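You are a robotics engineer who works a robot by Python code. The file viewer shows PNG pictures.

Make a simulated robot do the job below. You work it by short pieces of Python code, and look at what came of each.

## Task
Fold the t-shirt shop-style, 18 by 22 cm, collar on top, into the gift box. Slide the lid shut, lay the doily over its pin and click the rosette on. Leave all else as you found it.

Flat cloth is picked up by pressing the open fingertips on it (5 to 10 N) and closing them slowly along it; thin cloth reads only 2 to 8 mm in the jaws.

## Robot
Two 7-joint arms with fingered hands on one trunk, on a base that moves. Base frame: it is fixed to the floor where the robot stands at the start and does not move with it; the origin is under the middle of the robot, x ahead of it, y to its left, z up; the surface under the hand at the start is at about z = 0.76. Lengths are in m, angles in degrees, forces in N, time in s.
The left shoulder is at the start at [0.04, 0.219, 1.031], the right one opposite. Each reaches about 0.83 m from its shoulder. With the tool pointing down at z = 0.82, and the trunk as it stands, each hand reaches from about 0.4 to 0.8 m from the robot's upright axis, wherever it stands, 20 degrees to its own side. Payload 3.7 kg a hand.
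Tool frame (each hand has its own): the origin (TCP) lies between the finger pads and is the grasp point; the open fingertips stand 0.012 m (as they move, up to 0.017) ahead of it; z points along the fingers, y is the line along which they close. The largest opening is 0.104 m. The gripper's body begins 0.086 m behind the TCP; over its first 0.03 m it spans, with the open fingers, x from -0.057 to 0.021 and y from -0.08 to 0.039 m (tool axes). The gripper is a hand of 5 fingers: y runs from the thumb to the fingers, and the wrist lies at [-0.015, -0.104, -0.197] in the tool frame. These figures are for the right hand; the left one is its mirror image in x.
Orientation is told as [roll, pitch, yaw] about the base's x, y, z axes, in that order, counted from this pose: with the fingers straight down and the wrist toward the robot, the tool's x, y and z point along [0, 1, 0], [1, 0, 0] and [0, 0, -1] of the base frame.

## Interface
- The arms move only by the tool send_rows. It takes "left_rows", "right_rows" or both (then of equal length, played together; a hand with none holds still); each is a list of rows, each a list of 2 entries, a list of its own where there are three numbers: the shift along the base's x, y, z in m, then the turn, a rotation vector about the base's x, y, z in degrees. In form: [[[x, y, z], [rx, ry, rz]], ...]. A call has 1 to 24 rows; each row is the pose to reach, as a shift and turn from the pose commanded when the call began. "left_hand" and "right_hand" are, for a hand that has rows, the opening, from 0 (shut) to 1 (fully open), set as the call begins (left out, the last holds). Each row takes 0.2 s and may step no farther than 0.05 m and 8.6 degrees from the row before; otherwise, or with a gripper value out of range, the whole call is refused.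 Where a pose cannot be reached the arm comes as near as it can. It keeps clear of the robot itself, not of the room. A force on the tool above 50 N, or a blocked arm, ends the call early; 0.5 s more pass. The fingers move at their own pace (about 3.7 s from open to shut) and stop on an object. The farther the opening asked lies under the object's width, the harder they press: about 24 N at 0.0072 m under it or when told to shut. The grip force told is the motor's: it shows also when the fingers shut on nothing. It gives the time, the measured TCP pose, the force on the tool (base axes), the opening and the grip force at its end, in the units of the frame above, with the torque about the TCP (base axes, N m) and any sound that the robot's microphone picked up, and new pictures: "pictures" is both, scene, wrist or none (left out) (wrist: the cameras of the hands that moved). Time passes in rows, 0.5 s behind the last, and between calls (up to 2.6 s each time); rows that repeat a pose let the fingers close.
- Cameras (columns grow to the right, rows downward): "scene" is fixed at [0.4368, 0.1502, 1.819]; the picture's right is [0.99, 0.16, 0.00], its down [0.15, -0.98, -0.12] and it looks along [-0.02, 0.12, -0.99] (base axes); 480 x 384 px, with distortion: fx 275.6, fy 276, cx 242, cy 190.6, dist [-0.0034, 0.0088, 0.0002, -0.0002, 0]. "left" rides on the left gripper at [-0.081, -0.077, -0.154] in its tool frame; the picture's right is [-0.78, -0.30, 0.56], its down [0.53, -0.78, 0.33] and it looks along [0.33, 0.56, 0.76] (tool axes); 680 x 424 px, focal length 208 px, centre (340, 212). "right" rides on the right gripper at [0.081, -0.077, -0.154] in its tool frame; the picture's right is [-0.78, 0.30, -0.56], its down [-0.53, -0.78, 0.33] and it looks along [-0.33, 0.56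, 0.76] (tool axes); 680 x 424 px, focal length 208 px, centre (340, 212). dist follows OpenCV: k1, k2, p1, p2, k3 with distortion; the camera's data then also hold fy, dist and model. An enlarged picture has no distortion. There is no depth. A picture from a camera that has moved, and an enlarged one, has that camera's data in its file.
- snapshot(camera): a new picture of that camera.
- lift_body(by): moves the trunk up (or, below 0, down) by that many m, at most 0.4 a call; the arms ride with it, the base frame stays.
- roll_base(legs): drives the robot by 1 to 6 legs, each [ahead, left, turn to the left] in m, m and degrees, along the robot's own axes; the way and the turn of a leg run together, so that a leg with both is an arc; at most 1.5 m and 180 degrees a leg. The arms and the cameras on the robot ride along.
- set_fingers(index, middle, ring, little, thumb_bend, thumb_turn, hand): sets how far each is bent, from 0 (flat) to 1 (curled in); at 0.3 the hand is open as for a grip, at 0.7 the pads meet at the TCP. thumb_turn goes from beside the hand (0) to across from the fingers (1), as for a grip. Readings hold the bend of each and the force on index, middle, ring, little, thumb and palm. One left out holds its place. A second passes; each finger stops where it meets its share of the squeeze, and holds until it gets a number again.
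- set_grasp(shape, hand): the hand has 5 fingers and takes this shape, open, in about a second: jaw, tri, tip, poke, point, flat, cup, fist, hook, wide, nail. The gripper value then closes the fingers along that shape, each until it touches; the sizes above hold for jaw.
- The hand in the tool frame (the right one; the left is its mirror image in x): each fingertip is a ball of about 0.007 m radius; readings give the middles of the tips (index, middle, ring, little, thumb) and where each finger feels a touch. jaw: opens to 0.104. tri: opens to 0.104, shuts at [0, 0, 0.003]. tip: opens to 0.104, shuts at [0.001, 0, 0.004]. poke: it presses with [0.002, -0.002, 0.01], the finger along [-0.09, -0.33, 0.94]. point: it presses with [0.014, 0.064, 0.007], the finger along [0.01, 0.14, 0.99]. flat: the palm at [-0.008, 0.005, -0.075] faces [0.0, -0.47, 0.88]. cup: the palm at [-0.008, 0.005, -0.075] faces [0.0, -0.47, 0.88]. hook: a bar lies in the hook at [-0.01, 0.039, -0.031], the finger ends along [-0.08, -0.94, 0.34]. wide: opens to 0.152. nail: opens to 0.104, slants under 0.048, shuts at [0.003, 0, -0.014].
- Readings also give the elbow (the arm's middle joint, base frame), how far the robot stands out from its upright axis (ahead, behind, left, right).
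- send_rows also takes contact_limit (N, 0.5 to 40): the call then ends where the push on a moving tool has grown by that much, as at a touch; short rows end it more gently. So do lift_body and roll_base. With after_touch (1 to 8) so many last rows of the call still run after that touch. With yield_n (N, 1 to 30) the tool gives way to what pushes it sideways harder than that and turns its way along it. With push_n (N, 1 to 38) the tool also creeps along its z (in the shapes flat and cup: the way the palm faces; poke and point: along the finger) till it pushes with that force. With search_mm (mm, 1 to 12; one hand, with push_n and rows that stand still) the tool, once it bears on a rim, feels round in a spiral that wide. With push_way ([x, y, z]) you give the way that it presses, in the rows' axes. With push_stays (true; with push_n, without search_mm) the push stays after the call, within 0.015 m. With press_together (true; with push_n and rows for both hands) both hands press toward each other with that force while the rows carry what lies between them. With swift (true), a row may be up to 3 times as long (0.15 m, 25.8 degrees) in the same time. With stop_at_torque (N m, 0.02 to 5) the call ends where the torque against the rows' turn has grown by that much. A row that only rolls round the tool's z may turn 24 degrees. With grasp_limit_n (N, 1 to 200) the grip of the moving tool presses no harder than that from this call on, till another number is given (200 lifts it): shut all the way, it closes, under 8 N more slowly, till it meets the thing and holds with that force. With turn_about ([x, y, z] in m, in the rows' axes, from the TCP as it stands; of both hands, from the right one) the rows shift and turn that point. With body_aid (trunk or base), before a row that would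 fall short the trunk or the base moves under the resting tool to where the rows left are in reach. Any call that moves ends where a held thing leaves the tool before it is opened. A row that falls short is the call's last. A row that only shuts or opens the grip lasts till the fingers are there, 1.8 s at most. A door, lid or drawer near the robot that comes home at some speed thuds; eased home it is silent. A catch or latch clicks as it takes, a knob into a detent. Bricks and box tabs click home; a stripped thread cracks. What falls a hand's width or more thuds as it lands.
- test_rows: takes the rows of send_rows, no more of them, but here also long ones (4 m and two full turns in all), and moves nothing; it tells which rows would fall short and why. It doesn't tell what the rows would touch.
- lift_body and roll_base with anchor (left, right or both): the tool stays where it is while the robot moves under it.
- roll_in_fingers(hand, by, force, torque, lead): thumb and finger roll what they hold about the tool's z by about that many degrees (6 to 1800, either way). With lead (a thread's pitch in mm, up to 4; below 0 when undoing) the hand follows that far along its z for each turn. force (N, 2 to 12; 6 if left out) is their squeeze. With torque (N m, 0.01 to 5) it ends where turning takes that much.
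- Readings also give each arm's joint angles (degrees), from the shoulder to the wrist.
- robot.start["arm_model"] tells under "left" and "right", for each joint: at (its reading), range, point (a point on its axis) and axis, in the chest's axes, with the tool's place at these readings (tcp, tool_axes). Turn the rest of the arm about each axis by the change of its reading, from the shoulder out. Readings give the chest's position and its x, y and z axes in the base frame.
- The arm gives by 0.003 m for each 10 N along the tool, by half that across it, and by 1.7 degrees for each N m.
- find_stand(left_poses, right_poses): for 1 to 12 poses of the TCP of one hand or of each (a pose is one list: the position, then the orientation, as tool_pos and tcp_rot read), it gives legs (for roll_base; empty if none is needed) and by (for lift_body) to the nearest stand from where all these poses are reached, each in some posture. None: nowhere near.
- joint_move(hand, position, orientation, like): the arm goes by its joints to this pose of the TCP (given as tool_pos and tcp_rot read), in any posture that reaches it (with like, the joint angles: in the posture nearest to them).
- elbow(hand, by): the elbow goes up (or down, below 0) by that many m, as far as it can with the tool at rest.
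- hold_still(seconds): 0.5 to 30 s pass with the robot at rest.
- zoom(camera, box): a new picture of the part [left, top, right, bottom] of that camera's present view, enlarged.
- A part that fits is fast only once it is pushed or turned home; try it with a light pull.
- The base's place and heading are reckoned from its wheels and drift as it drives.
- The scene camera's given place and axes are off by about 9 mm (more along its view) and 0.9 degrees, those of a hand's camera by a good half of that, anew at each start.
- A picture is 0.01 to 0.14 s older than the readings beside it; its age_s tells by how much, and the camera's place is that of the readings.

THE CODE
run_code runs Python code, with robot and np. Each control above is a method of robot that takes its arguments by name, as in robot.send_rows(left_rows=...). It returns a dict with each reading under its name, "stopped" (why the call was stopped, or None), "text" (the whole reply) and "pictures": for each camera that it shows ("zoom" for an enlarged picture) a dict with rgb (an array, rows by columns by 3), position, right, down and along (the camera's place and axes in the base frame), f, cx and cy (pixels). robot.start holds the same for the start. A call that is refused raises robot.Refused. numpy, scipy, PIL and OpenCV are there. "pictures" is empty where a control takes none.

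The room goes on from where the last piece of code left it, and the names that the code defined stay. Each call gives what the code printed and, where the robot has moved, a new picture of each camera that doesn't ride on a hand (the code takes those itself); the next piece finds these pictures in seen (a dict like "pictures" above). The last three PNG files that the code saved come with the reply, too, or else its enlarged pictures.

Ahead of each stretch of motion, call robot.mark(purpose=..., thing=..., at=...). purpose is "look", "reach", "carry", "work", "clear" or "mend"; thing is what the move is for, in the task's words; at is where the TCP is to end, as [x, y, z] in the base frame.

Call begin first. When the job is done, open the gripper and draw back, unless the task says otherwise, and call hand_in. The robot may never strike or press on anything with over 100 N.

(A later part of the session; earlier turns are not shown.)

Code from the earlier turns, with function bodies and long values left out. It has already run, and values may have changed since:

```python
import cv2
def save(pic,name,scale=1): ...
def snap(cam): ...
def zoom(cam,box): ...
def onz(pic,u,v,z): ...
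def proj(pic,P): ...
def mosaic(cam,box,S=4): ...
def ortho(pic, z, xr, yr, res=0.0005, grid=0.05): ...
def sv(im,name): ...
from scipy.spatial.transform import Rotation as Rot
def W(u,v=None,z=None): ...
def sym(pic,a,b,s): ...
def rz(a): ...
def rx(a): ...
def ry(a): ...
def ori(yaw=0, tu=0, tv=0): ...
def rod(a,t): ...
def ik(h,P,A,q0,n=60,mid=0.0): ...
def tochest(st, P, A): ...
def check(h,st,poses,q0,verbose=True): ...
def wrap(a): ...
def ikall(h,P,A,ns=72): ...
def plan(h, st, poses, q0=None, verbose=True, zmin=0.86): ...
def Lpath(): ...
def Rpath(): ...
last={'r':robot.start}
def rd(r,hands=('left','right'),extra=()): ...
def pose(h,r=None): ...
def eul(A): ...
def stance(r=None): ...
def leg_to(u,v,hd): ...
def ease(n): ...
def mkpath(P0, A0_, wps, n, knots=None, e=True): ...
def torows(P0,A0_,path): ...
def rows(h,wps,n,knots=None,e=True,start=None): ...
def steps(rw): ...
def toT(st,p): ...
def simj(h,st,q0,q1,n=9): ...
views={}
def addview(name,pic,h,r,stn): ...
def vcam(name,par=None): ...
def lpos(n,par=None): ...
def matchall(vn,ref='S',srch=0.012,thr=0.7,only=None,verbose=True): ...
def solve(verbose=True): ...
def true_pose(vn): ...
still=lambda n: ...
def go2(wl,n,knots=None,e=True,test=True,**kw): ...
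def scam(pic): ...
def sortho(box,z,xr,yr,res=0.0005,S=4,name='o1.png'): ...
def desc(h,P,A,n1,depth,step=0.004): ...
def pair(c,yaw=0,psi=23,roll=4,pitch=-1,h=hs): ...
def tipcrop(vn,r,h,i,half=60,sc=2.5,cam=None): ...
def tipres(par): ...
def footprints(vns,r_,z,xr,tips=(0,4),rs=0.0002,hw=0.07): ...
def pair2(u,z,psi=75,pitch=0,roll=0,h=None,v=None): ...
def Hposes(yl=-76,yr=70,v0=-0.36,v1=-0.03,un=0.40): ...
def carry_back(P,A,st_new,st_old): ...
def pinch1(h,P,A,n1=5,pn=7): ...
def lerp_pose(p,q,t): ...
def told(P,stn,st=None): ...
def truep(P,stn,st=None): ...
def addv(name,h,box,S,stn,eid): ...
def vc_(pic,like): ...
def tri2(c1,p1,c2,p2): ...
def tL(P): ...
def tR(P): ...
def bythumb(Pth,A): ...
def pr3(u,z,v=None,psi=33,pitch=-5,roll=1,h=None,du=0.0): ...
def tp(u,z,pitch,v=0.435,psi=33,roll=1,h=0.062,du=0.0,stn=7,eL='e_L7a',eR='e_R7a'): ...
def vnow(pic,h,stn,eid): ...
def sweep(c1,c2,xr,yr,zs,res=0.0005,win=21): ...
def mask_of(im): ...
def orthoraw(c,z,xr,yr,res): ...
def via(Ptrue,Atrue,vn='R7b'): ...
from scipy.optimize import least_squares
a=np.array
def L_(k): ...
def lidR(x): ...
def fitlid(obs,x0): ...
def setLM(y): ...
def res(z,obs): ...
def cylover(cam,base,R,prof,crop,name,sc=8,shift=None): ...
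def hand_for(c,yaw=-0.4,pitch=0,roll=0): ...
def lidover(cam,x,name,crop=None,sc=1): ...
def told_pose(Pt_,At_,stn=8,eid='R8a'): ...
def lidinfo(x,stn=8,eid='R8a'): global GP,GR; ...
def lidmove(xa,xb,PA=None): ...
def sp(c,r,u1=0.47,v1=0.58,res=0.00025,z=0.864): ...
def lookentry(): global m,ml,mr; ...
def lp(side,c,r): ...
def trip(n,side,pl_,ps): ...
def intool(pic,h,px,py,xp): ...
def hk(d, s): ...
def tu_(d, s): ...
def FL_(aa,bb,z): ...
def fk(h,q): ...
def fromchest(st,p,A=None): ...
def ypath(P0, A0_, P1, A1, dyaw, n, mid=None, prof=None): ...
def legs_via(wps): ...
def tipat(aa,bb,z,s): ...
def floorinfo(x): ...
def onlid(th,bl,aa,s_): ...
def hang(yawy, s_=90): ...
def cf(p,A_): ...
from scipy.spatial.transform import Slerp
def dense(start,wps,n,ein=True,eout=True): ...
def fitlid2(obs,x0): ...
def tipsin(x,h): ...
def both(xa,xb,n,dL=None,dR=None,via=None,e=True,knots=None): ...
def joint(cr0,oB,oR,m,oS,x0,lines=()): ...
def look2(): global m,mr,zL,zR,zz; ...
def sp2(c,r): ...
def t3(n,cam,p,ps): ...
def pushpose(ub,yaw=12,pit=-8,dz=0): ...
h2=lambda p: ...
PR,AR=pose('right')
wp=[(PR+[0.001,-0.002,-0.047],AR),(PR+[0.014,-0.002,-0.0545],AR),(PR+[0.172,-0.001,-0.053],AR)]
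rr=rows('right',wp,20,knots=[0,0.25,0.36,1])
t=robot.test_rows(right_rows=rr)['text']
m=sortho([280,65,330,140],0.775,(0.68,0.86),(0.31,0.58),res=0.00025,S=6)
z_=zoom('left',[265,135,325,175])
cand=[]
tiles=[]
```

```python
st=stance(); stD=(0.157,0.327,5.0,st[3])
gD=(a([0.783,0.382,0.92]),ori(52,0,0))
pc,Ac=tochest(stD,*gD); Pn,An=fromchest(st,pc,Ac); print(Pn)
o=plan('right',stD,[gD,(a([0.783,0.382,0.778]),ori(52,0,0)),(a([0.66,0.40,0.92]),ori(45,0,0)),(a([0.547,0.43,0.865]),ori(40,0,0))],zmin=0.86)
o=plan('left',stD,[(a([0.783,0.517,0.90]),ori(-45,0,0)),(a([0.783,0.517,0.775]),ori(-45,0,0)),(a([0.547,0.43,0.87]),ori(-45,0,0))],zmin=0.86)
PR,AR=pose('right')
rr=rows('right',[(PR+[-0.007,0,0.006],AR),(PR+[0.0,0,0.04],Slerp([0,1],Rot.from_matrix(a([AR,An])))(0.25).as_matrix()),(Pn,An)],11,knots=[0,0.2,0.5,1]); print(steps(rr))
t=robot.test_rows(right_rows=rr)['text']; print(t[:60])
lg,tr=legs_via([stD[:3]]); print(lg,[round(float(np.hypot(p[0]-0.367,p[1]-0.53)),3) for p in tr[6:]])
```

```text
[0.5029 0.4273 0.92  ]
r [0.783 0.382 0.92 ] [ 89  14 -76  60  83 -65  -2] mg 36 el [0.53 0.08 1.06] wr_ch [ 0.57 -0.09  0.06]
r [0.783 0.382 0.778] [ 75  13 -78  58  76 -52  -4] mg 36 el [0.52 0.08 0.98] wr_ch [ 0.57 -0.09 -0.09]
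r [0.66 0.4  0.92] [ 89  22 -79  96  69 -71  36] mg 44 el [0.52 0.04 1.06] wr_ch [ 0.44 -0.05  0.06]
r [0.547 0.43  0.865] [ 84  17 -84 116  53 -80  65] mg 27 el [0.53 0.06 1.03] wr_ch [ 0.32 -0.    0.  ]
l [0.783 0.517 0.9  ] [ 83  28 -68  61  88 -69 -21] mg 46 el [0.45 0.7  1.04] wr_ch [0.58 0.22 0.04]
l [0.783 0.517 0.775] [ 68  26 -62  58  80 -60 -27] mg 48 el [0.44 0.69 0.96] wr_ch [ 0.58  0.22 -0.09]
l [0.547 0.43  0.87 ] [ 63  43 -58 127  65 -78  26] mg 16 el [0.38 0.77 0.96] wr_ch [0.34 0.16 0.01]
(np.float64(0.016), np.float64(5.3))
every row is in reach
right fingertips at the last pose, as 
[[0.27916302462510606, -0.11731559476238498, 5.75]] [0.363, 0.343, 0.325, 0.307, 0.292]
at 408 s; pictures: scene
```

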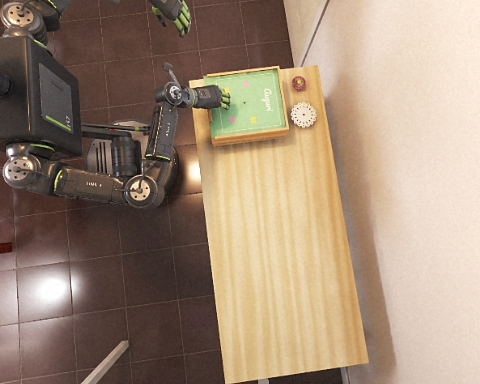

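```python
robot.mark(purpose='reach',thing='doily',at=W(gD[0]).round(3).tolist())
r=rd(robot.send_rows(right_rows=rr,right_hand=0.6),hands=('right',))
if r['stopped'] is None:
    r=rd(robot.set_grasp(shape='wide',hand='right'),hands=('right',),extra=('fingertips','bend'))
    r=rd(robot.roll_base(legs=legs_via([stD[:3]])[0])); print(stance())
    pr=snap('right'); save(pr,'r.png',2); pl=snap('left'); save(pl,'l.png',2)
```

```text
t 410.9 stopped None
  right uvz [0.5037 0.4269 0.9188] rot [-0.1, 0.2, 63.3] F [ 0.  -0.3 -0.3] M [ 0.04 -0.02  0.03] w 0.0621 g 0.0 ff [0.1, 0.0, 0.0, 0.0, 0.0, 0.0]
     q [91.3, 14.6, -80.5, 60.6, 87.0, -62.2, -1.4] el [0.221 0.149 1.073]
  > right joints allow a turn about the tool's z of: [110.0, -30.0]
t 411.9 stopped None
  right uvz [0.5041 0.4266 0.9188] rot [-0.2, 0.1, 63.1] F [ 0.  -0.3 -0.3] M [ 0.04 -0.02  0.03] w 0.1481 g 0.1 ff [0.0, 0.1, 0.0, 0.0, 0.0, 0.0]
     q [91.3, 14.7, -80.6, 60.7, 86.8, -62.1, -1.2] el [0.222 0.149 1.073]
     fingertips [[0.0057, 0.0819, -0.0125], [-0.0107, 0.0827, -0.0121], [-0.0278, 0.0815, -0.0145], [-0.0437, 0.0704, -0.0296], [-0.0018, -0.0821, -0.013]]
     bend [0.15, 0.17, 0.15, 0.09, 0.0, 1.0]
t 414.4 stopped None
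  left uvz [0.5882 0.6154 0.9704] rot [0.1, 0.3, -12.4] F [-0.2 -0.   0.1] M [ 0.   -0.02  0.02] w 0.052 g 0.1 ff [0.0, 0.1, 0.0, 0.0, 0.1, 0.0]
     q [64.6, 58.0, -35.0, 113.3, 81.4, -89.4, 11.5] el [0.315 0.828 1.001]
  right uvz [0.7809 0.3873 0.9181] rot [-0.1, 0.1, 69.1] F [ 0.2 -0.5 -0.2] M [0.05 0.   0.03] w 0.1511 g 0.1 ff [0.0, 0.0, 0.0, 0.0, 0.1, 0.1]
     q [91.3, 14.6, -80.6, 60.6, 86.9, -62.1, -1.2] el [0.528 0.083 1.073]
(np.float64(0.15530209606804538), np.float64(0.3301662595676178), np.float64(5.259974136631594), np.float64(1.0617))
at 414 s; pictures: scene, r.png, l.png
```

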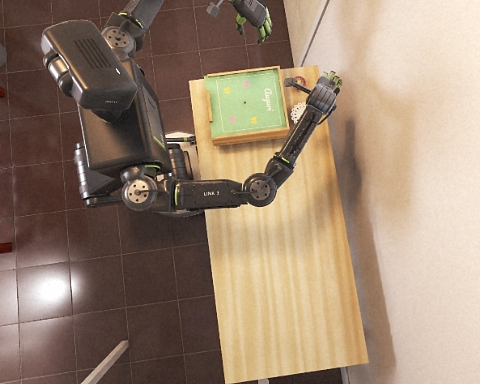

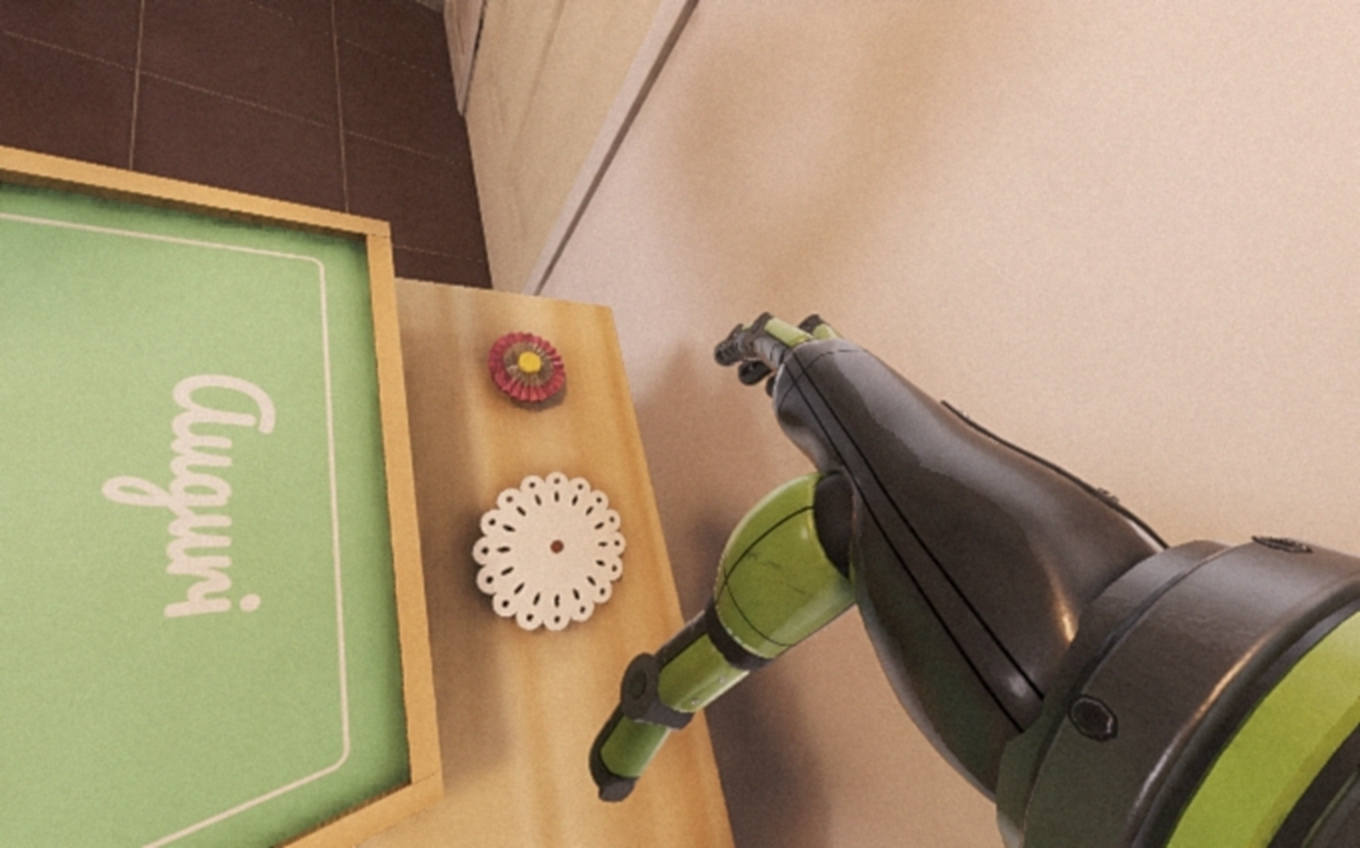

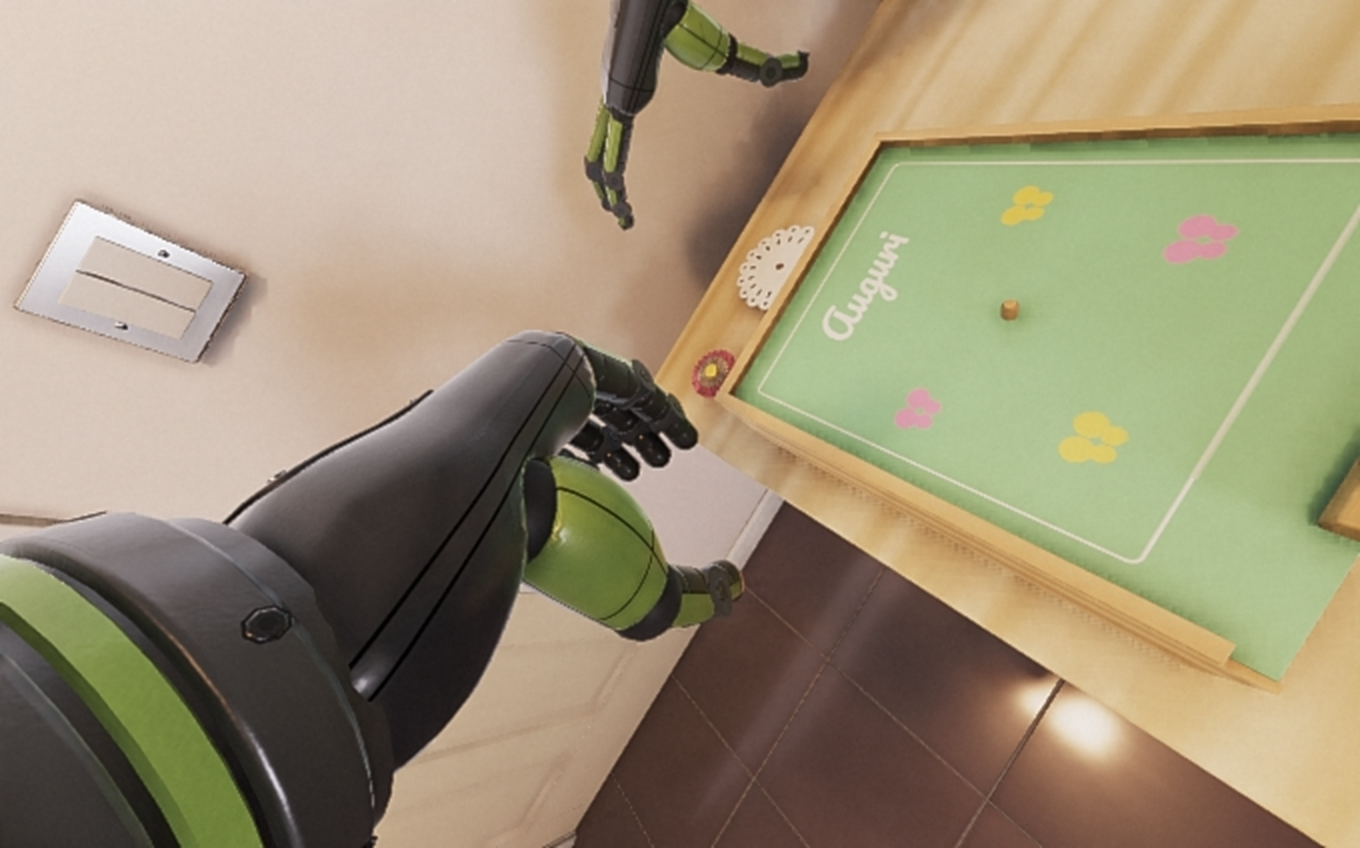

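```python
zD=zoom('right',[205,228,345,322]); cD=vnow(zD,'right',10,'0')
def holes(pic,thr=None):
    g=pic['rgb'].astype(float); w=(g.min(2)>(thr or 150))&((g[...,0]-g[...,2])<60)
    n,lab,stt,cen=cv2.connectedComponentsWithStats(w.astype(np.uint8)); k=1+stt[1:,4].argmax(); M=lab==k
    n2,lab2,s2,c2=cv2.connectedComponentsWithStats((~M).astype(np.uint8),connectivity=4)
    return M,[(c2[i],s2[i,4]) for i in range(1,n2) if 15<s2[i,4]<3000]
M,H=holes(zD); print(len(H))
pts=a([onz(cD,*c,0.781) for c,_ in H]); cc=pts.mean(0); rad=np.linalg.norm(pts-cc,axis=1); print(cc,np.round(np.sort(rad),4))
im=zD['rgb'].copy()
for c,_ in H: cv2.circle(im,tuple(np.round(c).astype(int)),2,(255,0,0),-1)
sv(cv2.resize(im,None,fx=1.6,fy=1.6),'r.png')
# the same ring in the scene view for its true size
ms=scam(mosaic('scene',[280,65,330,140],6)) if False else m
oo=ortho(ms,0.778,(0.71,0.84),(0.32,0.455),0.00025,0); Ms,Hs=holes({'rgb':oo},170)
ps=a([[0.84-c[1]*0.00025,0.455-c[0]*0.00025] for c,_ in Hs]); print(len(Hs),ps.mean(0),np.round(np.sort(np.linalg.norm(ps-ps.mean(0),axis=1)),4))
```

```text
28
[0.7673 0.3842 0.781 ] [0.0095 0.0247 0.0252 0.0255 0.0261 0.0275 0.0276 0.029  0.0308 0.0324 0.0326 0.0344 0.0357 0.0362 0.0363 0.037  0.0383 0.0395 0.0397 0.0404 0.0414 0.0432
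 0.0433 0.0443 0.0452 0.0471 0.0504 0.0505]
33 [0.7739 0.3866] [0.0001 0.034  0.0341 0.0341 0.0341 0.0341 0.0342 0.0342 0.0342 0.0342 0.0342 0.0342 0.0342 0.0342 0.0342 0.0342 0.0342 0.0451 0.0452 0.0452 0.0452 0.0452
 0.0452 0.0452 0.0452 0.0453 0.0453 0.0453 0.0453 0.0453 0.0453 0.0453 0.0453]
at 414 s; pictures: r.png
```

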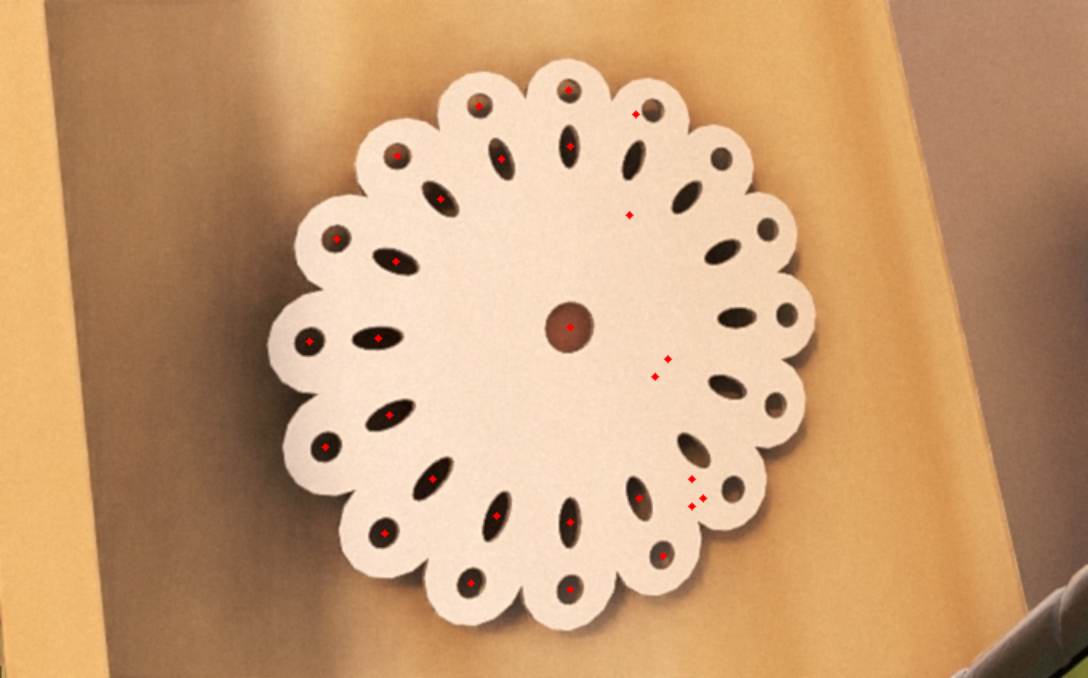

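```python
def holes(pic,thr=150):
    w=cv2.GaussianBlur(pic['rgb'],(3,3),0)[...,2]>thr
    n,lab,stt,cen=cv2.connectedComponentsWithStats(w.astype(np.uint8)); best=None
    for k in np.argsort(-stt[1:,4])[:4]+1:
        M=lab==k; n2,lab2,s2,c2=cv2.connectedComponentsWithStats((~M).astype(np.uint8),connectivity=4)
        H=[(c2[i],s2[i,4]) for i in range(1,n2) if 25<s2[i,4]<6000 and s2[i,0]>0 and s2[i,1]>0 and s2[i,0]+s2[i,2]<w.shape[1] and s2[i,1]+s2[i,3]<w.shape[0]]
        if best is None or len(H)>len(best[1]): best=(M,H)
    return best
def fitdoily(cam,x0,thr=150):
    M,H=holes(cam,thr); px=a([c for c,_ in H]); an=np.radians(np.arange(16)*22.5)
    mod=np.vstack([[0,0,0]]+[np.c_[r_*np.cos(an),r_*np.sin(an),0*an] for r_ in(0.0452,0.0342)])
    best=None
    for ph in (0,7.5,15):
        def res(x):
            q=a([proj(cam,x[:3]+lidR(x)@p) for p in mod]); i=np.linalg.norm(px[:,None]-q[None],axis=2).argmin(1); return (px-q[i]).ravel()
        s=least_squares(res,np.r_[x0,0,0,ph],x_scale=[.01]*3+[3]*3,loss='soft_l1',f_scale=1.5)
        if best is None or s.cost<best.cost: best=s
    print(len(H),'holes, rms',np.round(np.sqrt(np.mean(best.fun**2)),2),np.round(best.x,4)); return best.x
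xd=fitdoily(cD,onz(cD,570/1.6,327/1.6,0.781))
PR,AR=pose('right'); print(PR, xd[:3]-a([0.7739,0.3866,0.778]))
```

```text
33 holes, rms 0.09 [ 0.7765  0.3872  0.7801  0.4351  0.0685 12.725 ]
[0.7809 0.3873 0.9181] [0.0026 0.0006 0.0021]
at 414 s; pictures: none, as the robot has not moved
```

```python
Ad=ori(46.5,0,0); Pd=a([xd[0],xd[1],0.7828])-Ad@a([-0.002,0,0])
rr=rows('right',[(Pd+[0,0,0.05],Ad),(Pd,Ad)],11); t=robot.test_rows(right_rows=rr)['text']; print(t[:30],steps(rr))
robot.mark(purpose='reach',thing='doily',at=W(Pd).round(3).tolist())
r=rd(robot.send_rows(right_rows=rr,right_hand=0.78),hands=('right',),extra=('fingertips',))
zD=mosaic('right',[240,150,466,400],3); cD=vnow(zD,'right',10,'0'); sv(zD['rgb'],'r.png')
xd2=fitdoily(cD,xd[:3]); PR,AR=pose('right'); print('doily in tool',AR.T@(xd2[:3]-PR))
```

```text
every row is in reach
right fi (np.float64(0.015), np.float64(1.2))
t 416.9 stopped None
  right uvz [0.7746 0.3884 0.783 ] rot [0.0, 0.3, 63.5] F [ 0.3 -0.4 -0.1] M [0.05 0.03 0.05] w 0.1162 g 0.1 ff [0.0, 0.0, 0.1, 0.0, 0.0, 0.0]
     q [79.8, 15.3, -87.4, 63.6, 75.4, -49.0, 9.5] el [0.523 0.078 1.008]
     fingertips [[0.0057, 0.0654, -0.0014], [-0.0112, 0.0666, 0.0002], [-0.0266, 0.0666, -0.0035], [-0.0433, 0.0636, -0.0246], [-0.0005, -0.0672, -0.0022]]
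  > right joints allow a turn about the tool's z of: [100.0, -40.0]
13 holes, rms 0.11 [ 0.7767  0.3864  0.7806  0.4692  0.2125 12.6735]
doily in tool [-0.0028  0.0001  0.0024]
at 417 s; pictures: scene, r.png
```

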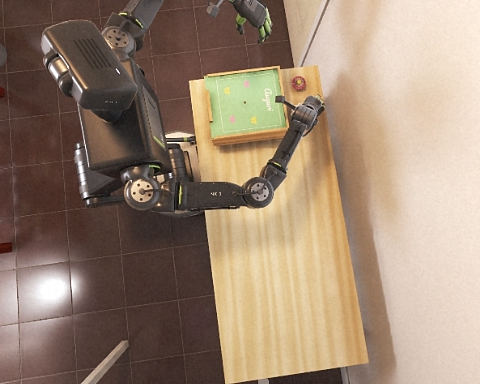

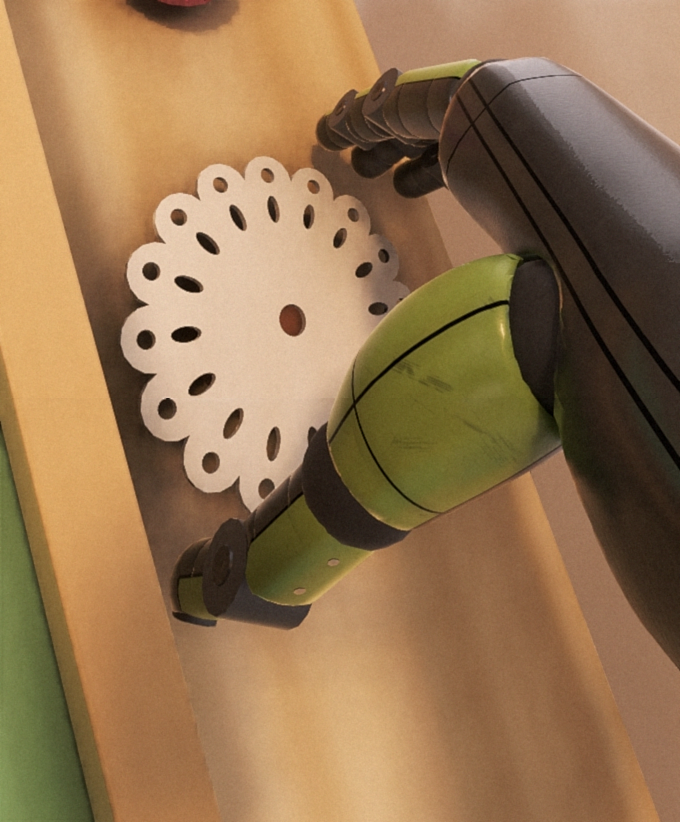

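```python
r=rd(robot.send_rows(right_rows=[[[0,0,-0.0015],[0,0,0]]]*7,right_hand=0.0,grasp_limit_n=5),hands=('right',),extra=('fingertips','touch'))
zD=mosaic('right',[240,150,466,400],3); cD=vnow(zD,'right',10,'0'); sv(zD['rgb'],'r.png')
xd2=fitdoily(cD,xd[:3]); PR,AR=pose('right'); print('doily in tool',AR.T@(xd2[:3]-PR))
```

```text
t 418.8 stopped None
  right uvz [0.7741 0.3887 0.7825] rot [0.0, 0.3, 63.5] F [ 0.2 -0.5 -0.2] M [0.06 0.01 0.03] w 0.0897 g 4.8 ff [0.1, 0.0, 0.0, 0.0, 0.1, 0.0]
     q [79.7, 15.3, -87.4, 63.6, 75.4, -49.0, 9.4] el [0.524 0.079 1.008]
     fingertips [[0.0061, 0.0472, 0.0051], [-0.0105, 0.0479, 0.0042], [-0.0265, 0.0466, -0.0003], [-0.0413, 0.046, -0.0139], [0.0006, -0.0516, 0.0039]]
     touch None
  > right joints allow a turn about the tool's z of: [100.0, -40.0]
8 holes, rms 2.45 [  0.7659   0.3799   0.8033 -12.3973  -5.931    8.8065]
doily in tool [-0.0001 -0.0122 -0.0207]
at 419 s; pictures: scene, r.png
```

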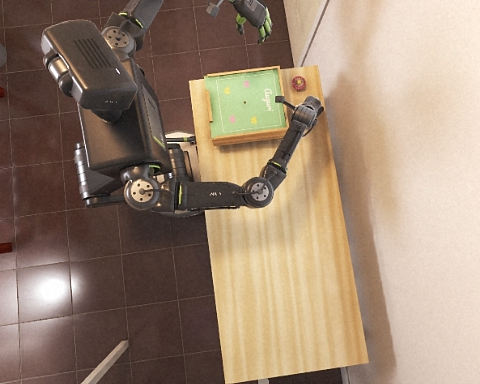

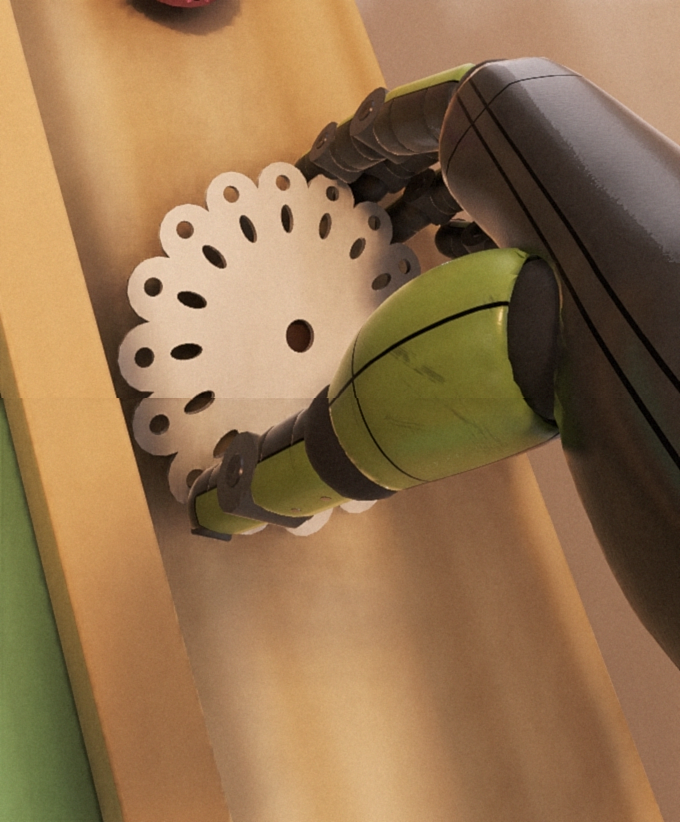

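```python
o_=robot.snapshot(camera='right'); print(o_['text'][:1500]); save(o_['pictures']['right'],'r.png',2)
zl=zoom('left',[330,80,443,151]); save(zl,'l.png',1.6)
```

```text
taken
at 419 s; pictures: r.png, l.png
```

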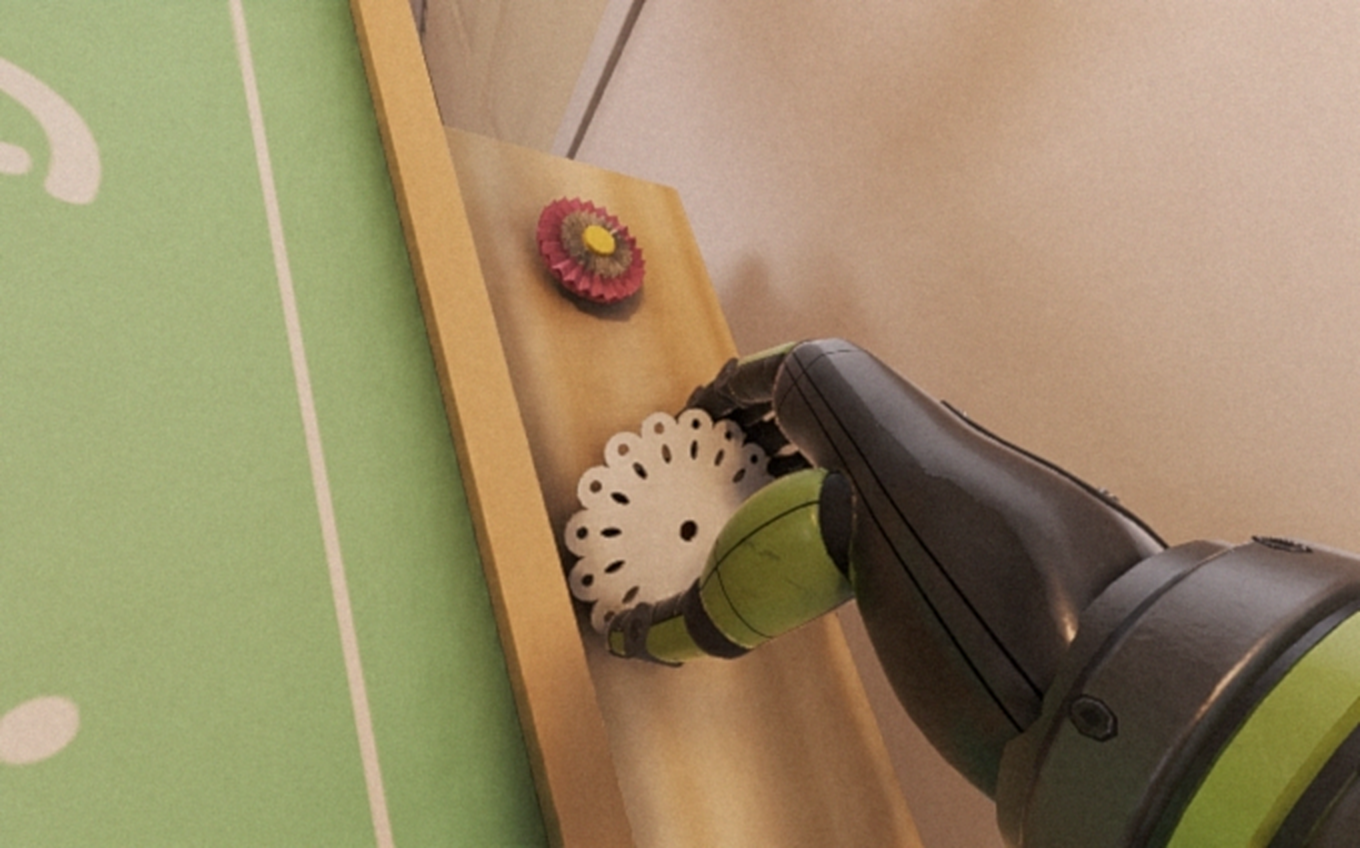

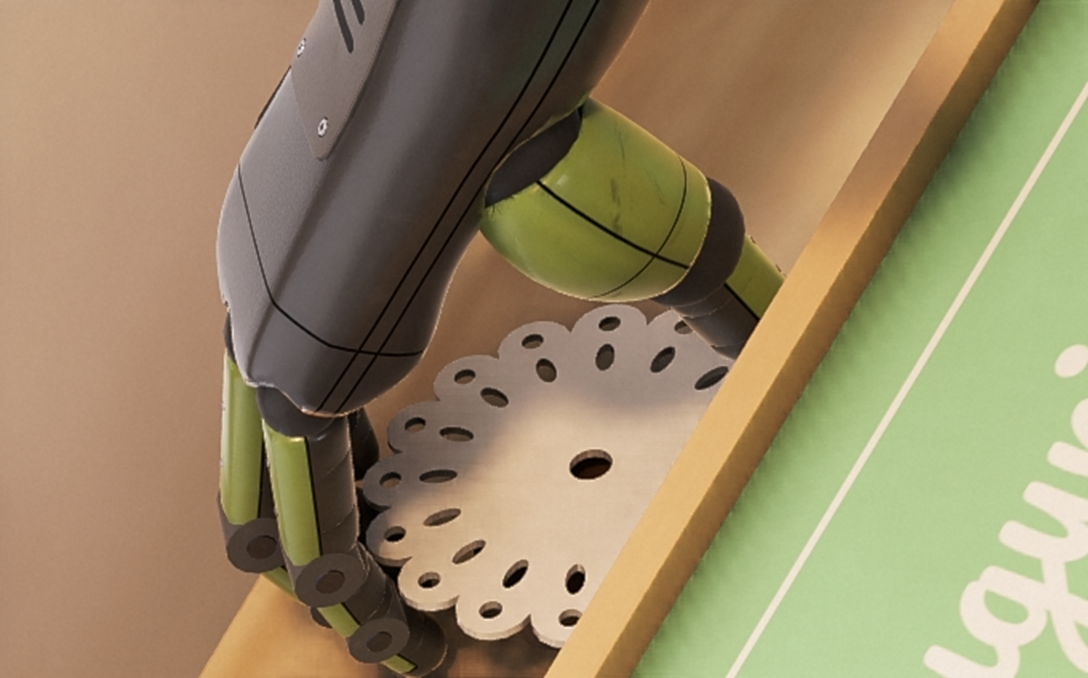

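```python
zD=zoom('right',[262,190,402,340]); cD=vnow(zD,'right',10,'0'); save(zD,'r.png',1.8)
def fitdoily(cam,x0,thr=150,starts=None):
    M,H=holes(cam,thr); px=a([c for c,_ in H]); an=np.radians(np.arange(16)*22.5)
    mod=np.vstack([[0,0,0]]+[np.c_[r_*np.cos(an),r_*np.sin(an),0*an] for r_ in(0.0452,0.0342)])
    best=None
    for s0 in (starts or [(0,0,0),(0,0,7.5),(0,0,15)]):
        def res(x):
            q=a([proj(cam,x[:3]+lidR(x)@p) for p in mod]); i=np.linalg.norm(px[:,None]-q[None],axis=2).argmin(1); return (px-q[i]).ravel()
        s=least_squares(res,np.r_[x0,s0],x_scale=[.01]*3+[3]*3,loss='soft_l1',f_scale=1.5)
        if best is None or s.cost<best.cost: best=s
    print(len(H),'holes, rms',np.round(np.sqrt(np.mean(best.fun**2)),2),np.round(best.x,4)); return best.x
for thr in (90,105,120): print(thr,len(holes(zD,thr)[1]))
```

```text
90 13
105 12
120 10
at 419 s; pictures: r.png
```

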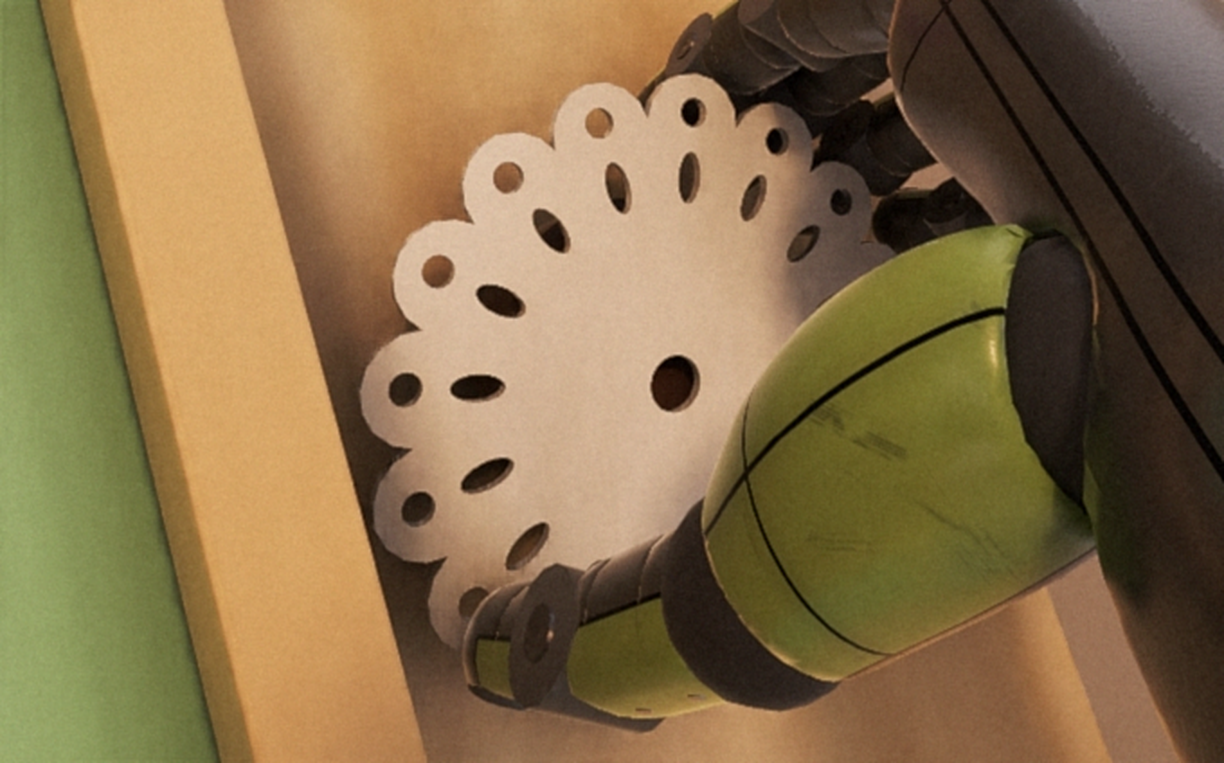

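```python
def doilyman(cam,sc,cen,outer,inner,x0):
    # outer, inner: dict index->pixel, index counting counter-clockwise seen from above
    def res(x):
        R=lidR(x); o=list(proj(cam,x[:3])-((a(cen)+.5)/sc-.5)) if cen else []
        for D,r_ in ((outer,0.0452),(inner,0.0342)):
            for k,p in D.items(): t=np.radians(22.5*k); o+=list(proj(cam,x[:3]+R@a([r_*np.cos(t),r_*np.sin(t),0]))-((a(p)+.5)/sc-.5))
        return a(o)
    s=least_squares(res,x0,x_scale=[.01]*3+[3]*3); print(np.round(s.x,4),'rms',np.round(np.sqrt(np.mean(s.fun**2)),2)); return s.x
outer={0:(841,202),1:(777,141),2:(693,112),3:(599,122),4:(509,177),5:(438,271),6:(404,389),7:(418,508)}
inner={0:(803,243),1:(753,197),2:(689,177),3:(618,187),4:(551,230),5:(500,301),6:(477,388),7:(487,475),8:(527,546)}
xd3=doilyman(cD,1.8,(675,383),outer,inner,np.r_[xd[:3],0,0,35])
R=lidR(xd3); PR,AR=pose('right'); print('centre in tool',AR.T@(xd3[:3]-PR),'normal in tool',AR.T@R[:,2],'tilt',np.degrees(np.arccos(R[2,2])))
for k in range(0,16,2):
    t=np.radians(22.5*k); q=xd3[:3]+R@a([0.051*np.cos(t),0.051*np.sin(t),-0.001]); print(k,np.round(q,4),np.round(AR.T@(q-PR),4))
for n,p,xp in [('DIP',(686,47),0.0145),('thIP',(538,631),0.009)]: print(n,np.round(intool(zD,'right',p[0]/1.8,p[1]/1.8,xp),4))
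```

```text
[  0.775    0.3782   0.787    8.4136 -17.2274  27.6684] rms 0.2
centre in tool [-0.0078 -0.007  -0.0044] normal in tool [-0.0436 -0.3295 -0.9431] tilt 19.116057301057133
0 [0.8183 0.4011 0.8011] [-0.0236  0.0393 -0.0188]
2 [0.7878 0.4253 0.8017] [ 0.0153  0.0359 -0.0194]
4 [0.7498 0.4221 0.7931] [ 0.0407  0.0075 -0.0107]
6 [0.7267 0.3933 0.7804] [ 0.0376 -0.0292  0.0023]
8 [0.7321 0.3558 0.7709] [ 0.008  -0.0527  0.0119]
10 [0.7626 0.3316 0.7703] [-0.0309 -0.0493  0.0125]
12 [0.8006 0.3348 0.7789] [-0.0563 -0.0209  0.0037]
14 [0.8237 0.3636 0.7917] [-0.0532  0.0158 -0.0092]
DIP [ 0.0145  0.0481 -0.0107]
thIP [ 0.009  -0.0517 -0.019 ]
at 419 s; pictures: none, as the robot has not moved
```

```python
robot.mark(purpose='mend',thing='doily',at=W(PR+[0,0,0.011]).round(3).tolist())
r=rd(robot.send_rows(right_rows=[[[0,0,z],[0,0,0]] for z in (0.0,0.002,0.005,0.008,0.010,0.011,0.011)],right_hand=0.76),hands=('right',),extra=('fingertips',))
zD=zoom('right',[255,160,415,350]); cD=vnow(zD,'right',10,'0'); save(zD,'r.png',1.8)
zl=zoom('left',[330,80,443,151]); save(zl,'l.png',1.6)
xd2=fitdoily(cD,xd[:3]+[0,-0.008,0],thr=110); PR,AR=pose('right'); print('doily in tool',AR.T@(xd2[:3]-PR))
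```

```text
t 421.5 stopped None
  right uvz [0.7747 0.3886 0.7931] rot [0.0, 0.2, 63.5] F [ 0.  -0.2 -0.4] M [ 0.04 -0.02  0.02] w 0.1168 g 0.0 ff [0.1, 0.0, 0.1, 0.0, 0.0, 0.0]
     q [80.6, 15.4, -86.8, 64.1, 75.7, -50.1, 9.6] el [0.524 0.077 1.013]
     fingertips [[0.0055, 0.0641, -0.0014], [-0.0109, 0.065, 0.0009], [-0.0271, 0.066, -0.0032], [-0.0451, 0.0627, -0.0229], [0.0, -0.0651, -0.0015]]
  > right joints allow a turn about the tool's z of: [100.0, -40.0]
20 holes, rms 0.07 [0.7749 0.3785 0.7814 0.5328 0.2005 7.0338]
doily in tool [-0.0072 -0.0071  0.0117]
at 422 s; pictures: scene, r.png, l.png
```

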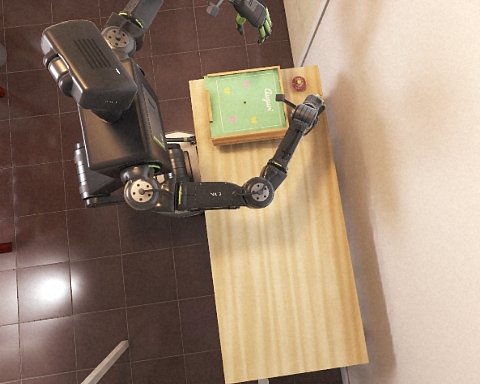

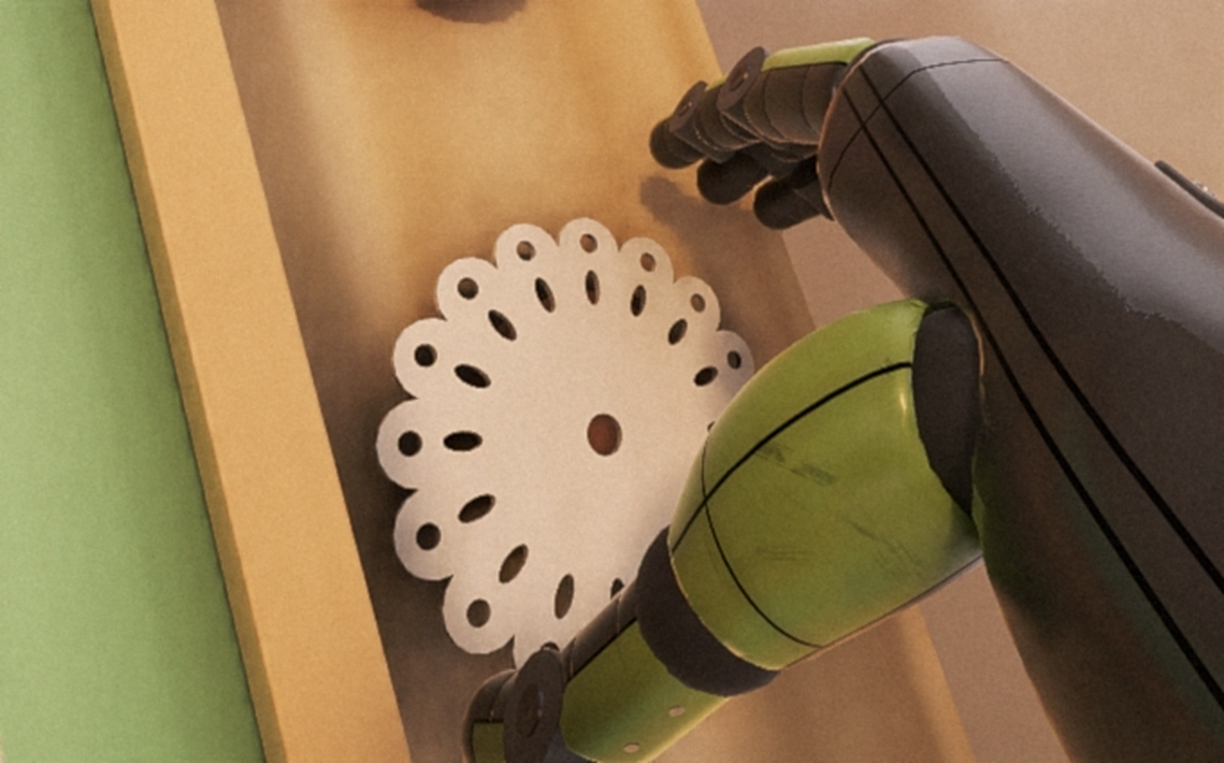

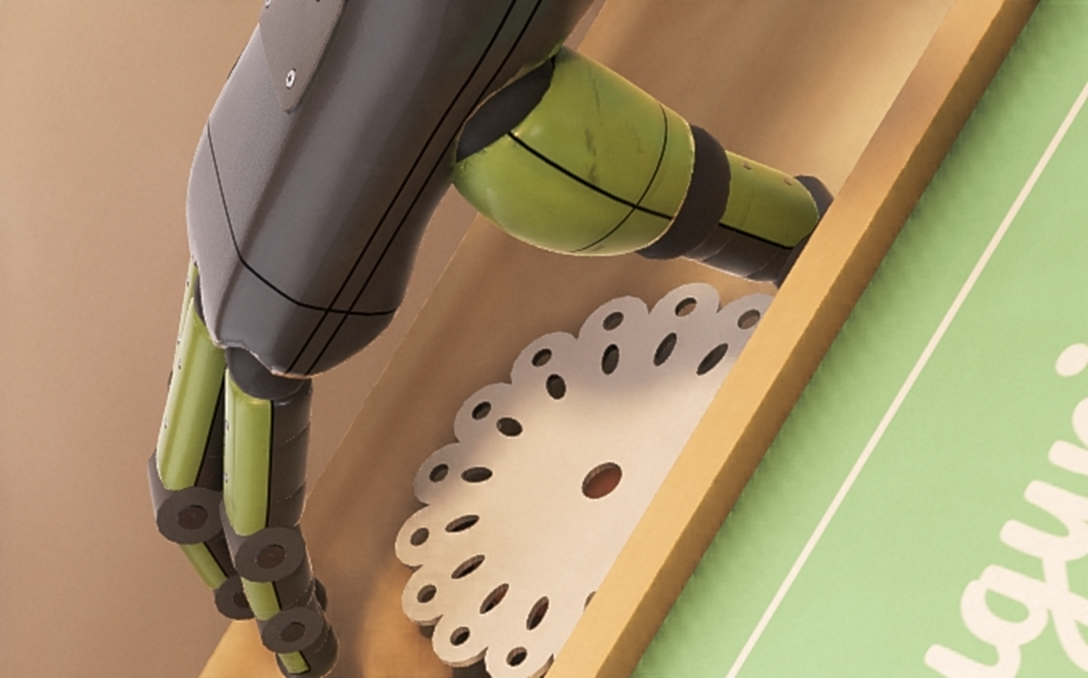

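```python
zl=zoom('left',[340,100,453,171]); cLz=vnow(zl,'left',10,'0'); save(zl,'l.png',1.6)
zR=zoom('right',[290,165,403,236]); cRz=vnow(zR,'right',10,'0')
zT=zoom('right',[270,300,383,371]); cT=vnow(zT,'right',10,'0')
ims=[]
for z__,c__ in ((zR,cRz),(zT,cT)):
    im=z__['rgb'].copy(); im=np.clip(255*(im/255.)**0.6,0,255).astype(np.uint8)
    for t in last['r']['right_fingertips']:
        q=PR+AR@a(t); d=q-c__['position']; D=np.linalg.norm(d); al=d/D; e1=np.cross(al,[0,0,1]); e1/=np.linalg.norm(e1); e2=np.cross(al,e1)
        pts=a([proj(c__,q+0.007*(np.cos(w)*e1+np.sin(w)*e2)) for w in np.linspace(0,2*np.pi,30)]); cv2.polylines(im,[(pts*16).astype(np.int32)],True,(0,255,255),1,cv2.LINE_AA,4)
    ims.append(im)
sv(cv2.resize(np.vstack(ims),None,fx=1.5,fy=1.5,interpolation=cv2.INTER_CUBIC),'r.png')
```

```text
at 422 s; pictures: l.png, r.png
```

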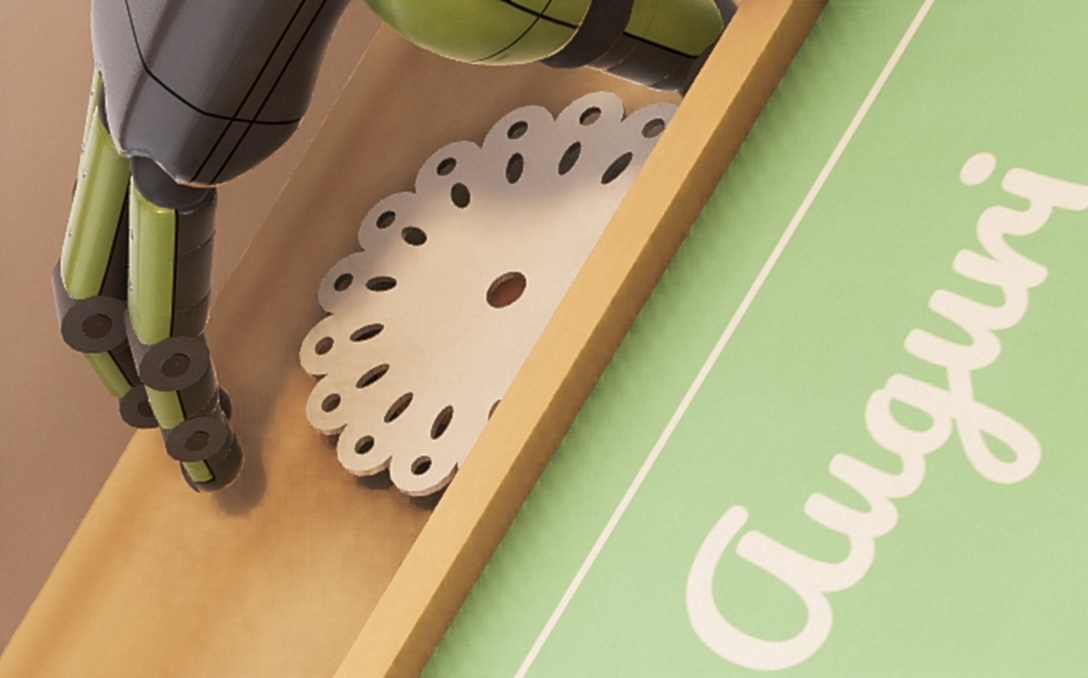

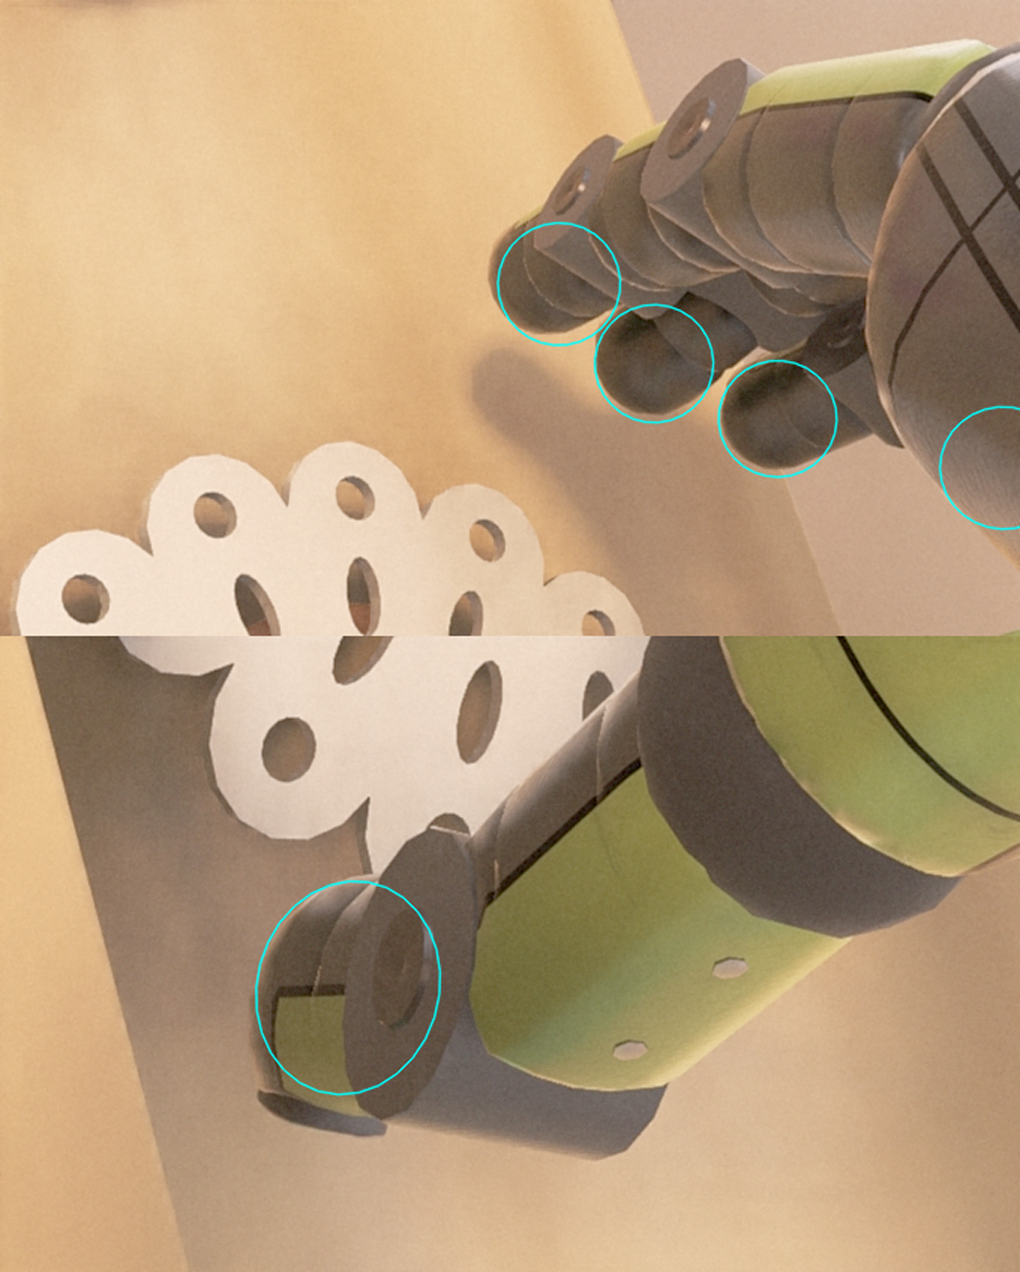

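```python
xdl=fitdoily(cLz,onz(cLz,506/1.6,290/1.6,0.781),thr=100,starts=[(0,0,7)])
cL2=dict(cLz); cL2['position']=cLz['position']+(xd2[:3]-xdl[:3])
o=tri2(cL2,(213/1.6,462/1.6),cRz,(550/1.5,274/1.5)); print(o, 'told index',PR+AR@a(last['r']['right_fingertips'][0]),'doily top',xd2[2])
# table height in the same frame: table edge seen by the right camera is known in true coords
print('tip above doily top: seen %.4f told %.4f'%(o[0][2]-xd2[2],(PR+AR@a(last['r']['right_fingertips'][0]))[2]-xd2[2]))
```

```text
20 holes, rms 0.1 [0.7754 0.3857 0.7784 0.0016 0.2255 7.3611]
(array([0.8149, 0.4407, 0.7925]), np.float64(0.0010861253883969503)) told index [0.8147 0.439  0.7943] doily top 0.7814059860021653
tip above doily top: seen 0.0111 told 0.0129
at 422 s; pictures: none, as the robot has not moved
```

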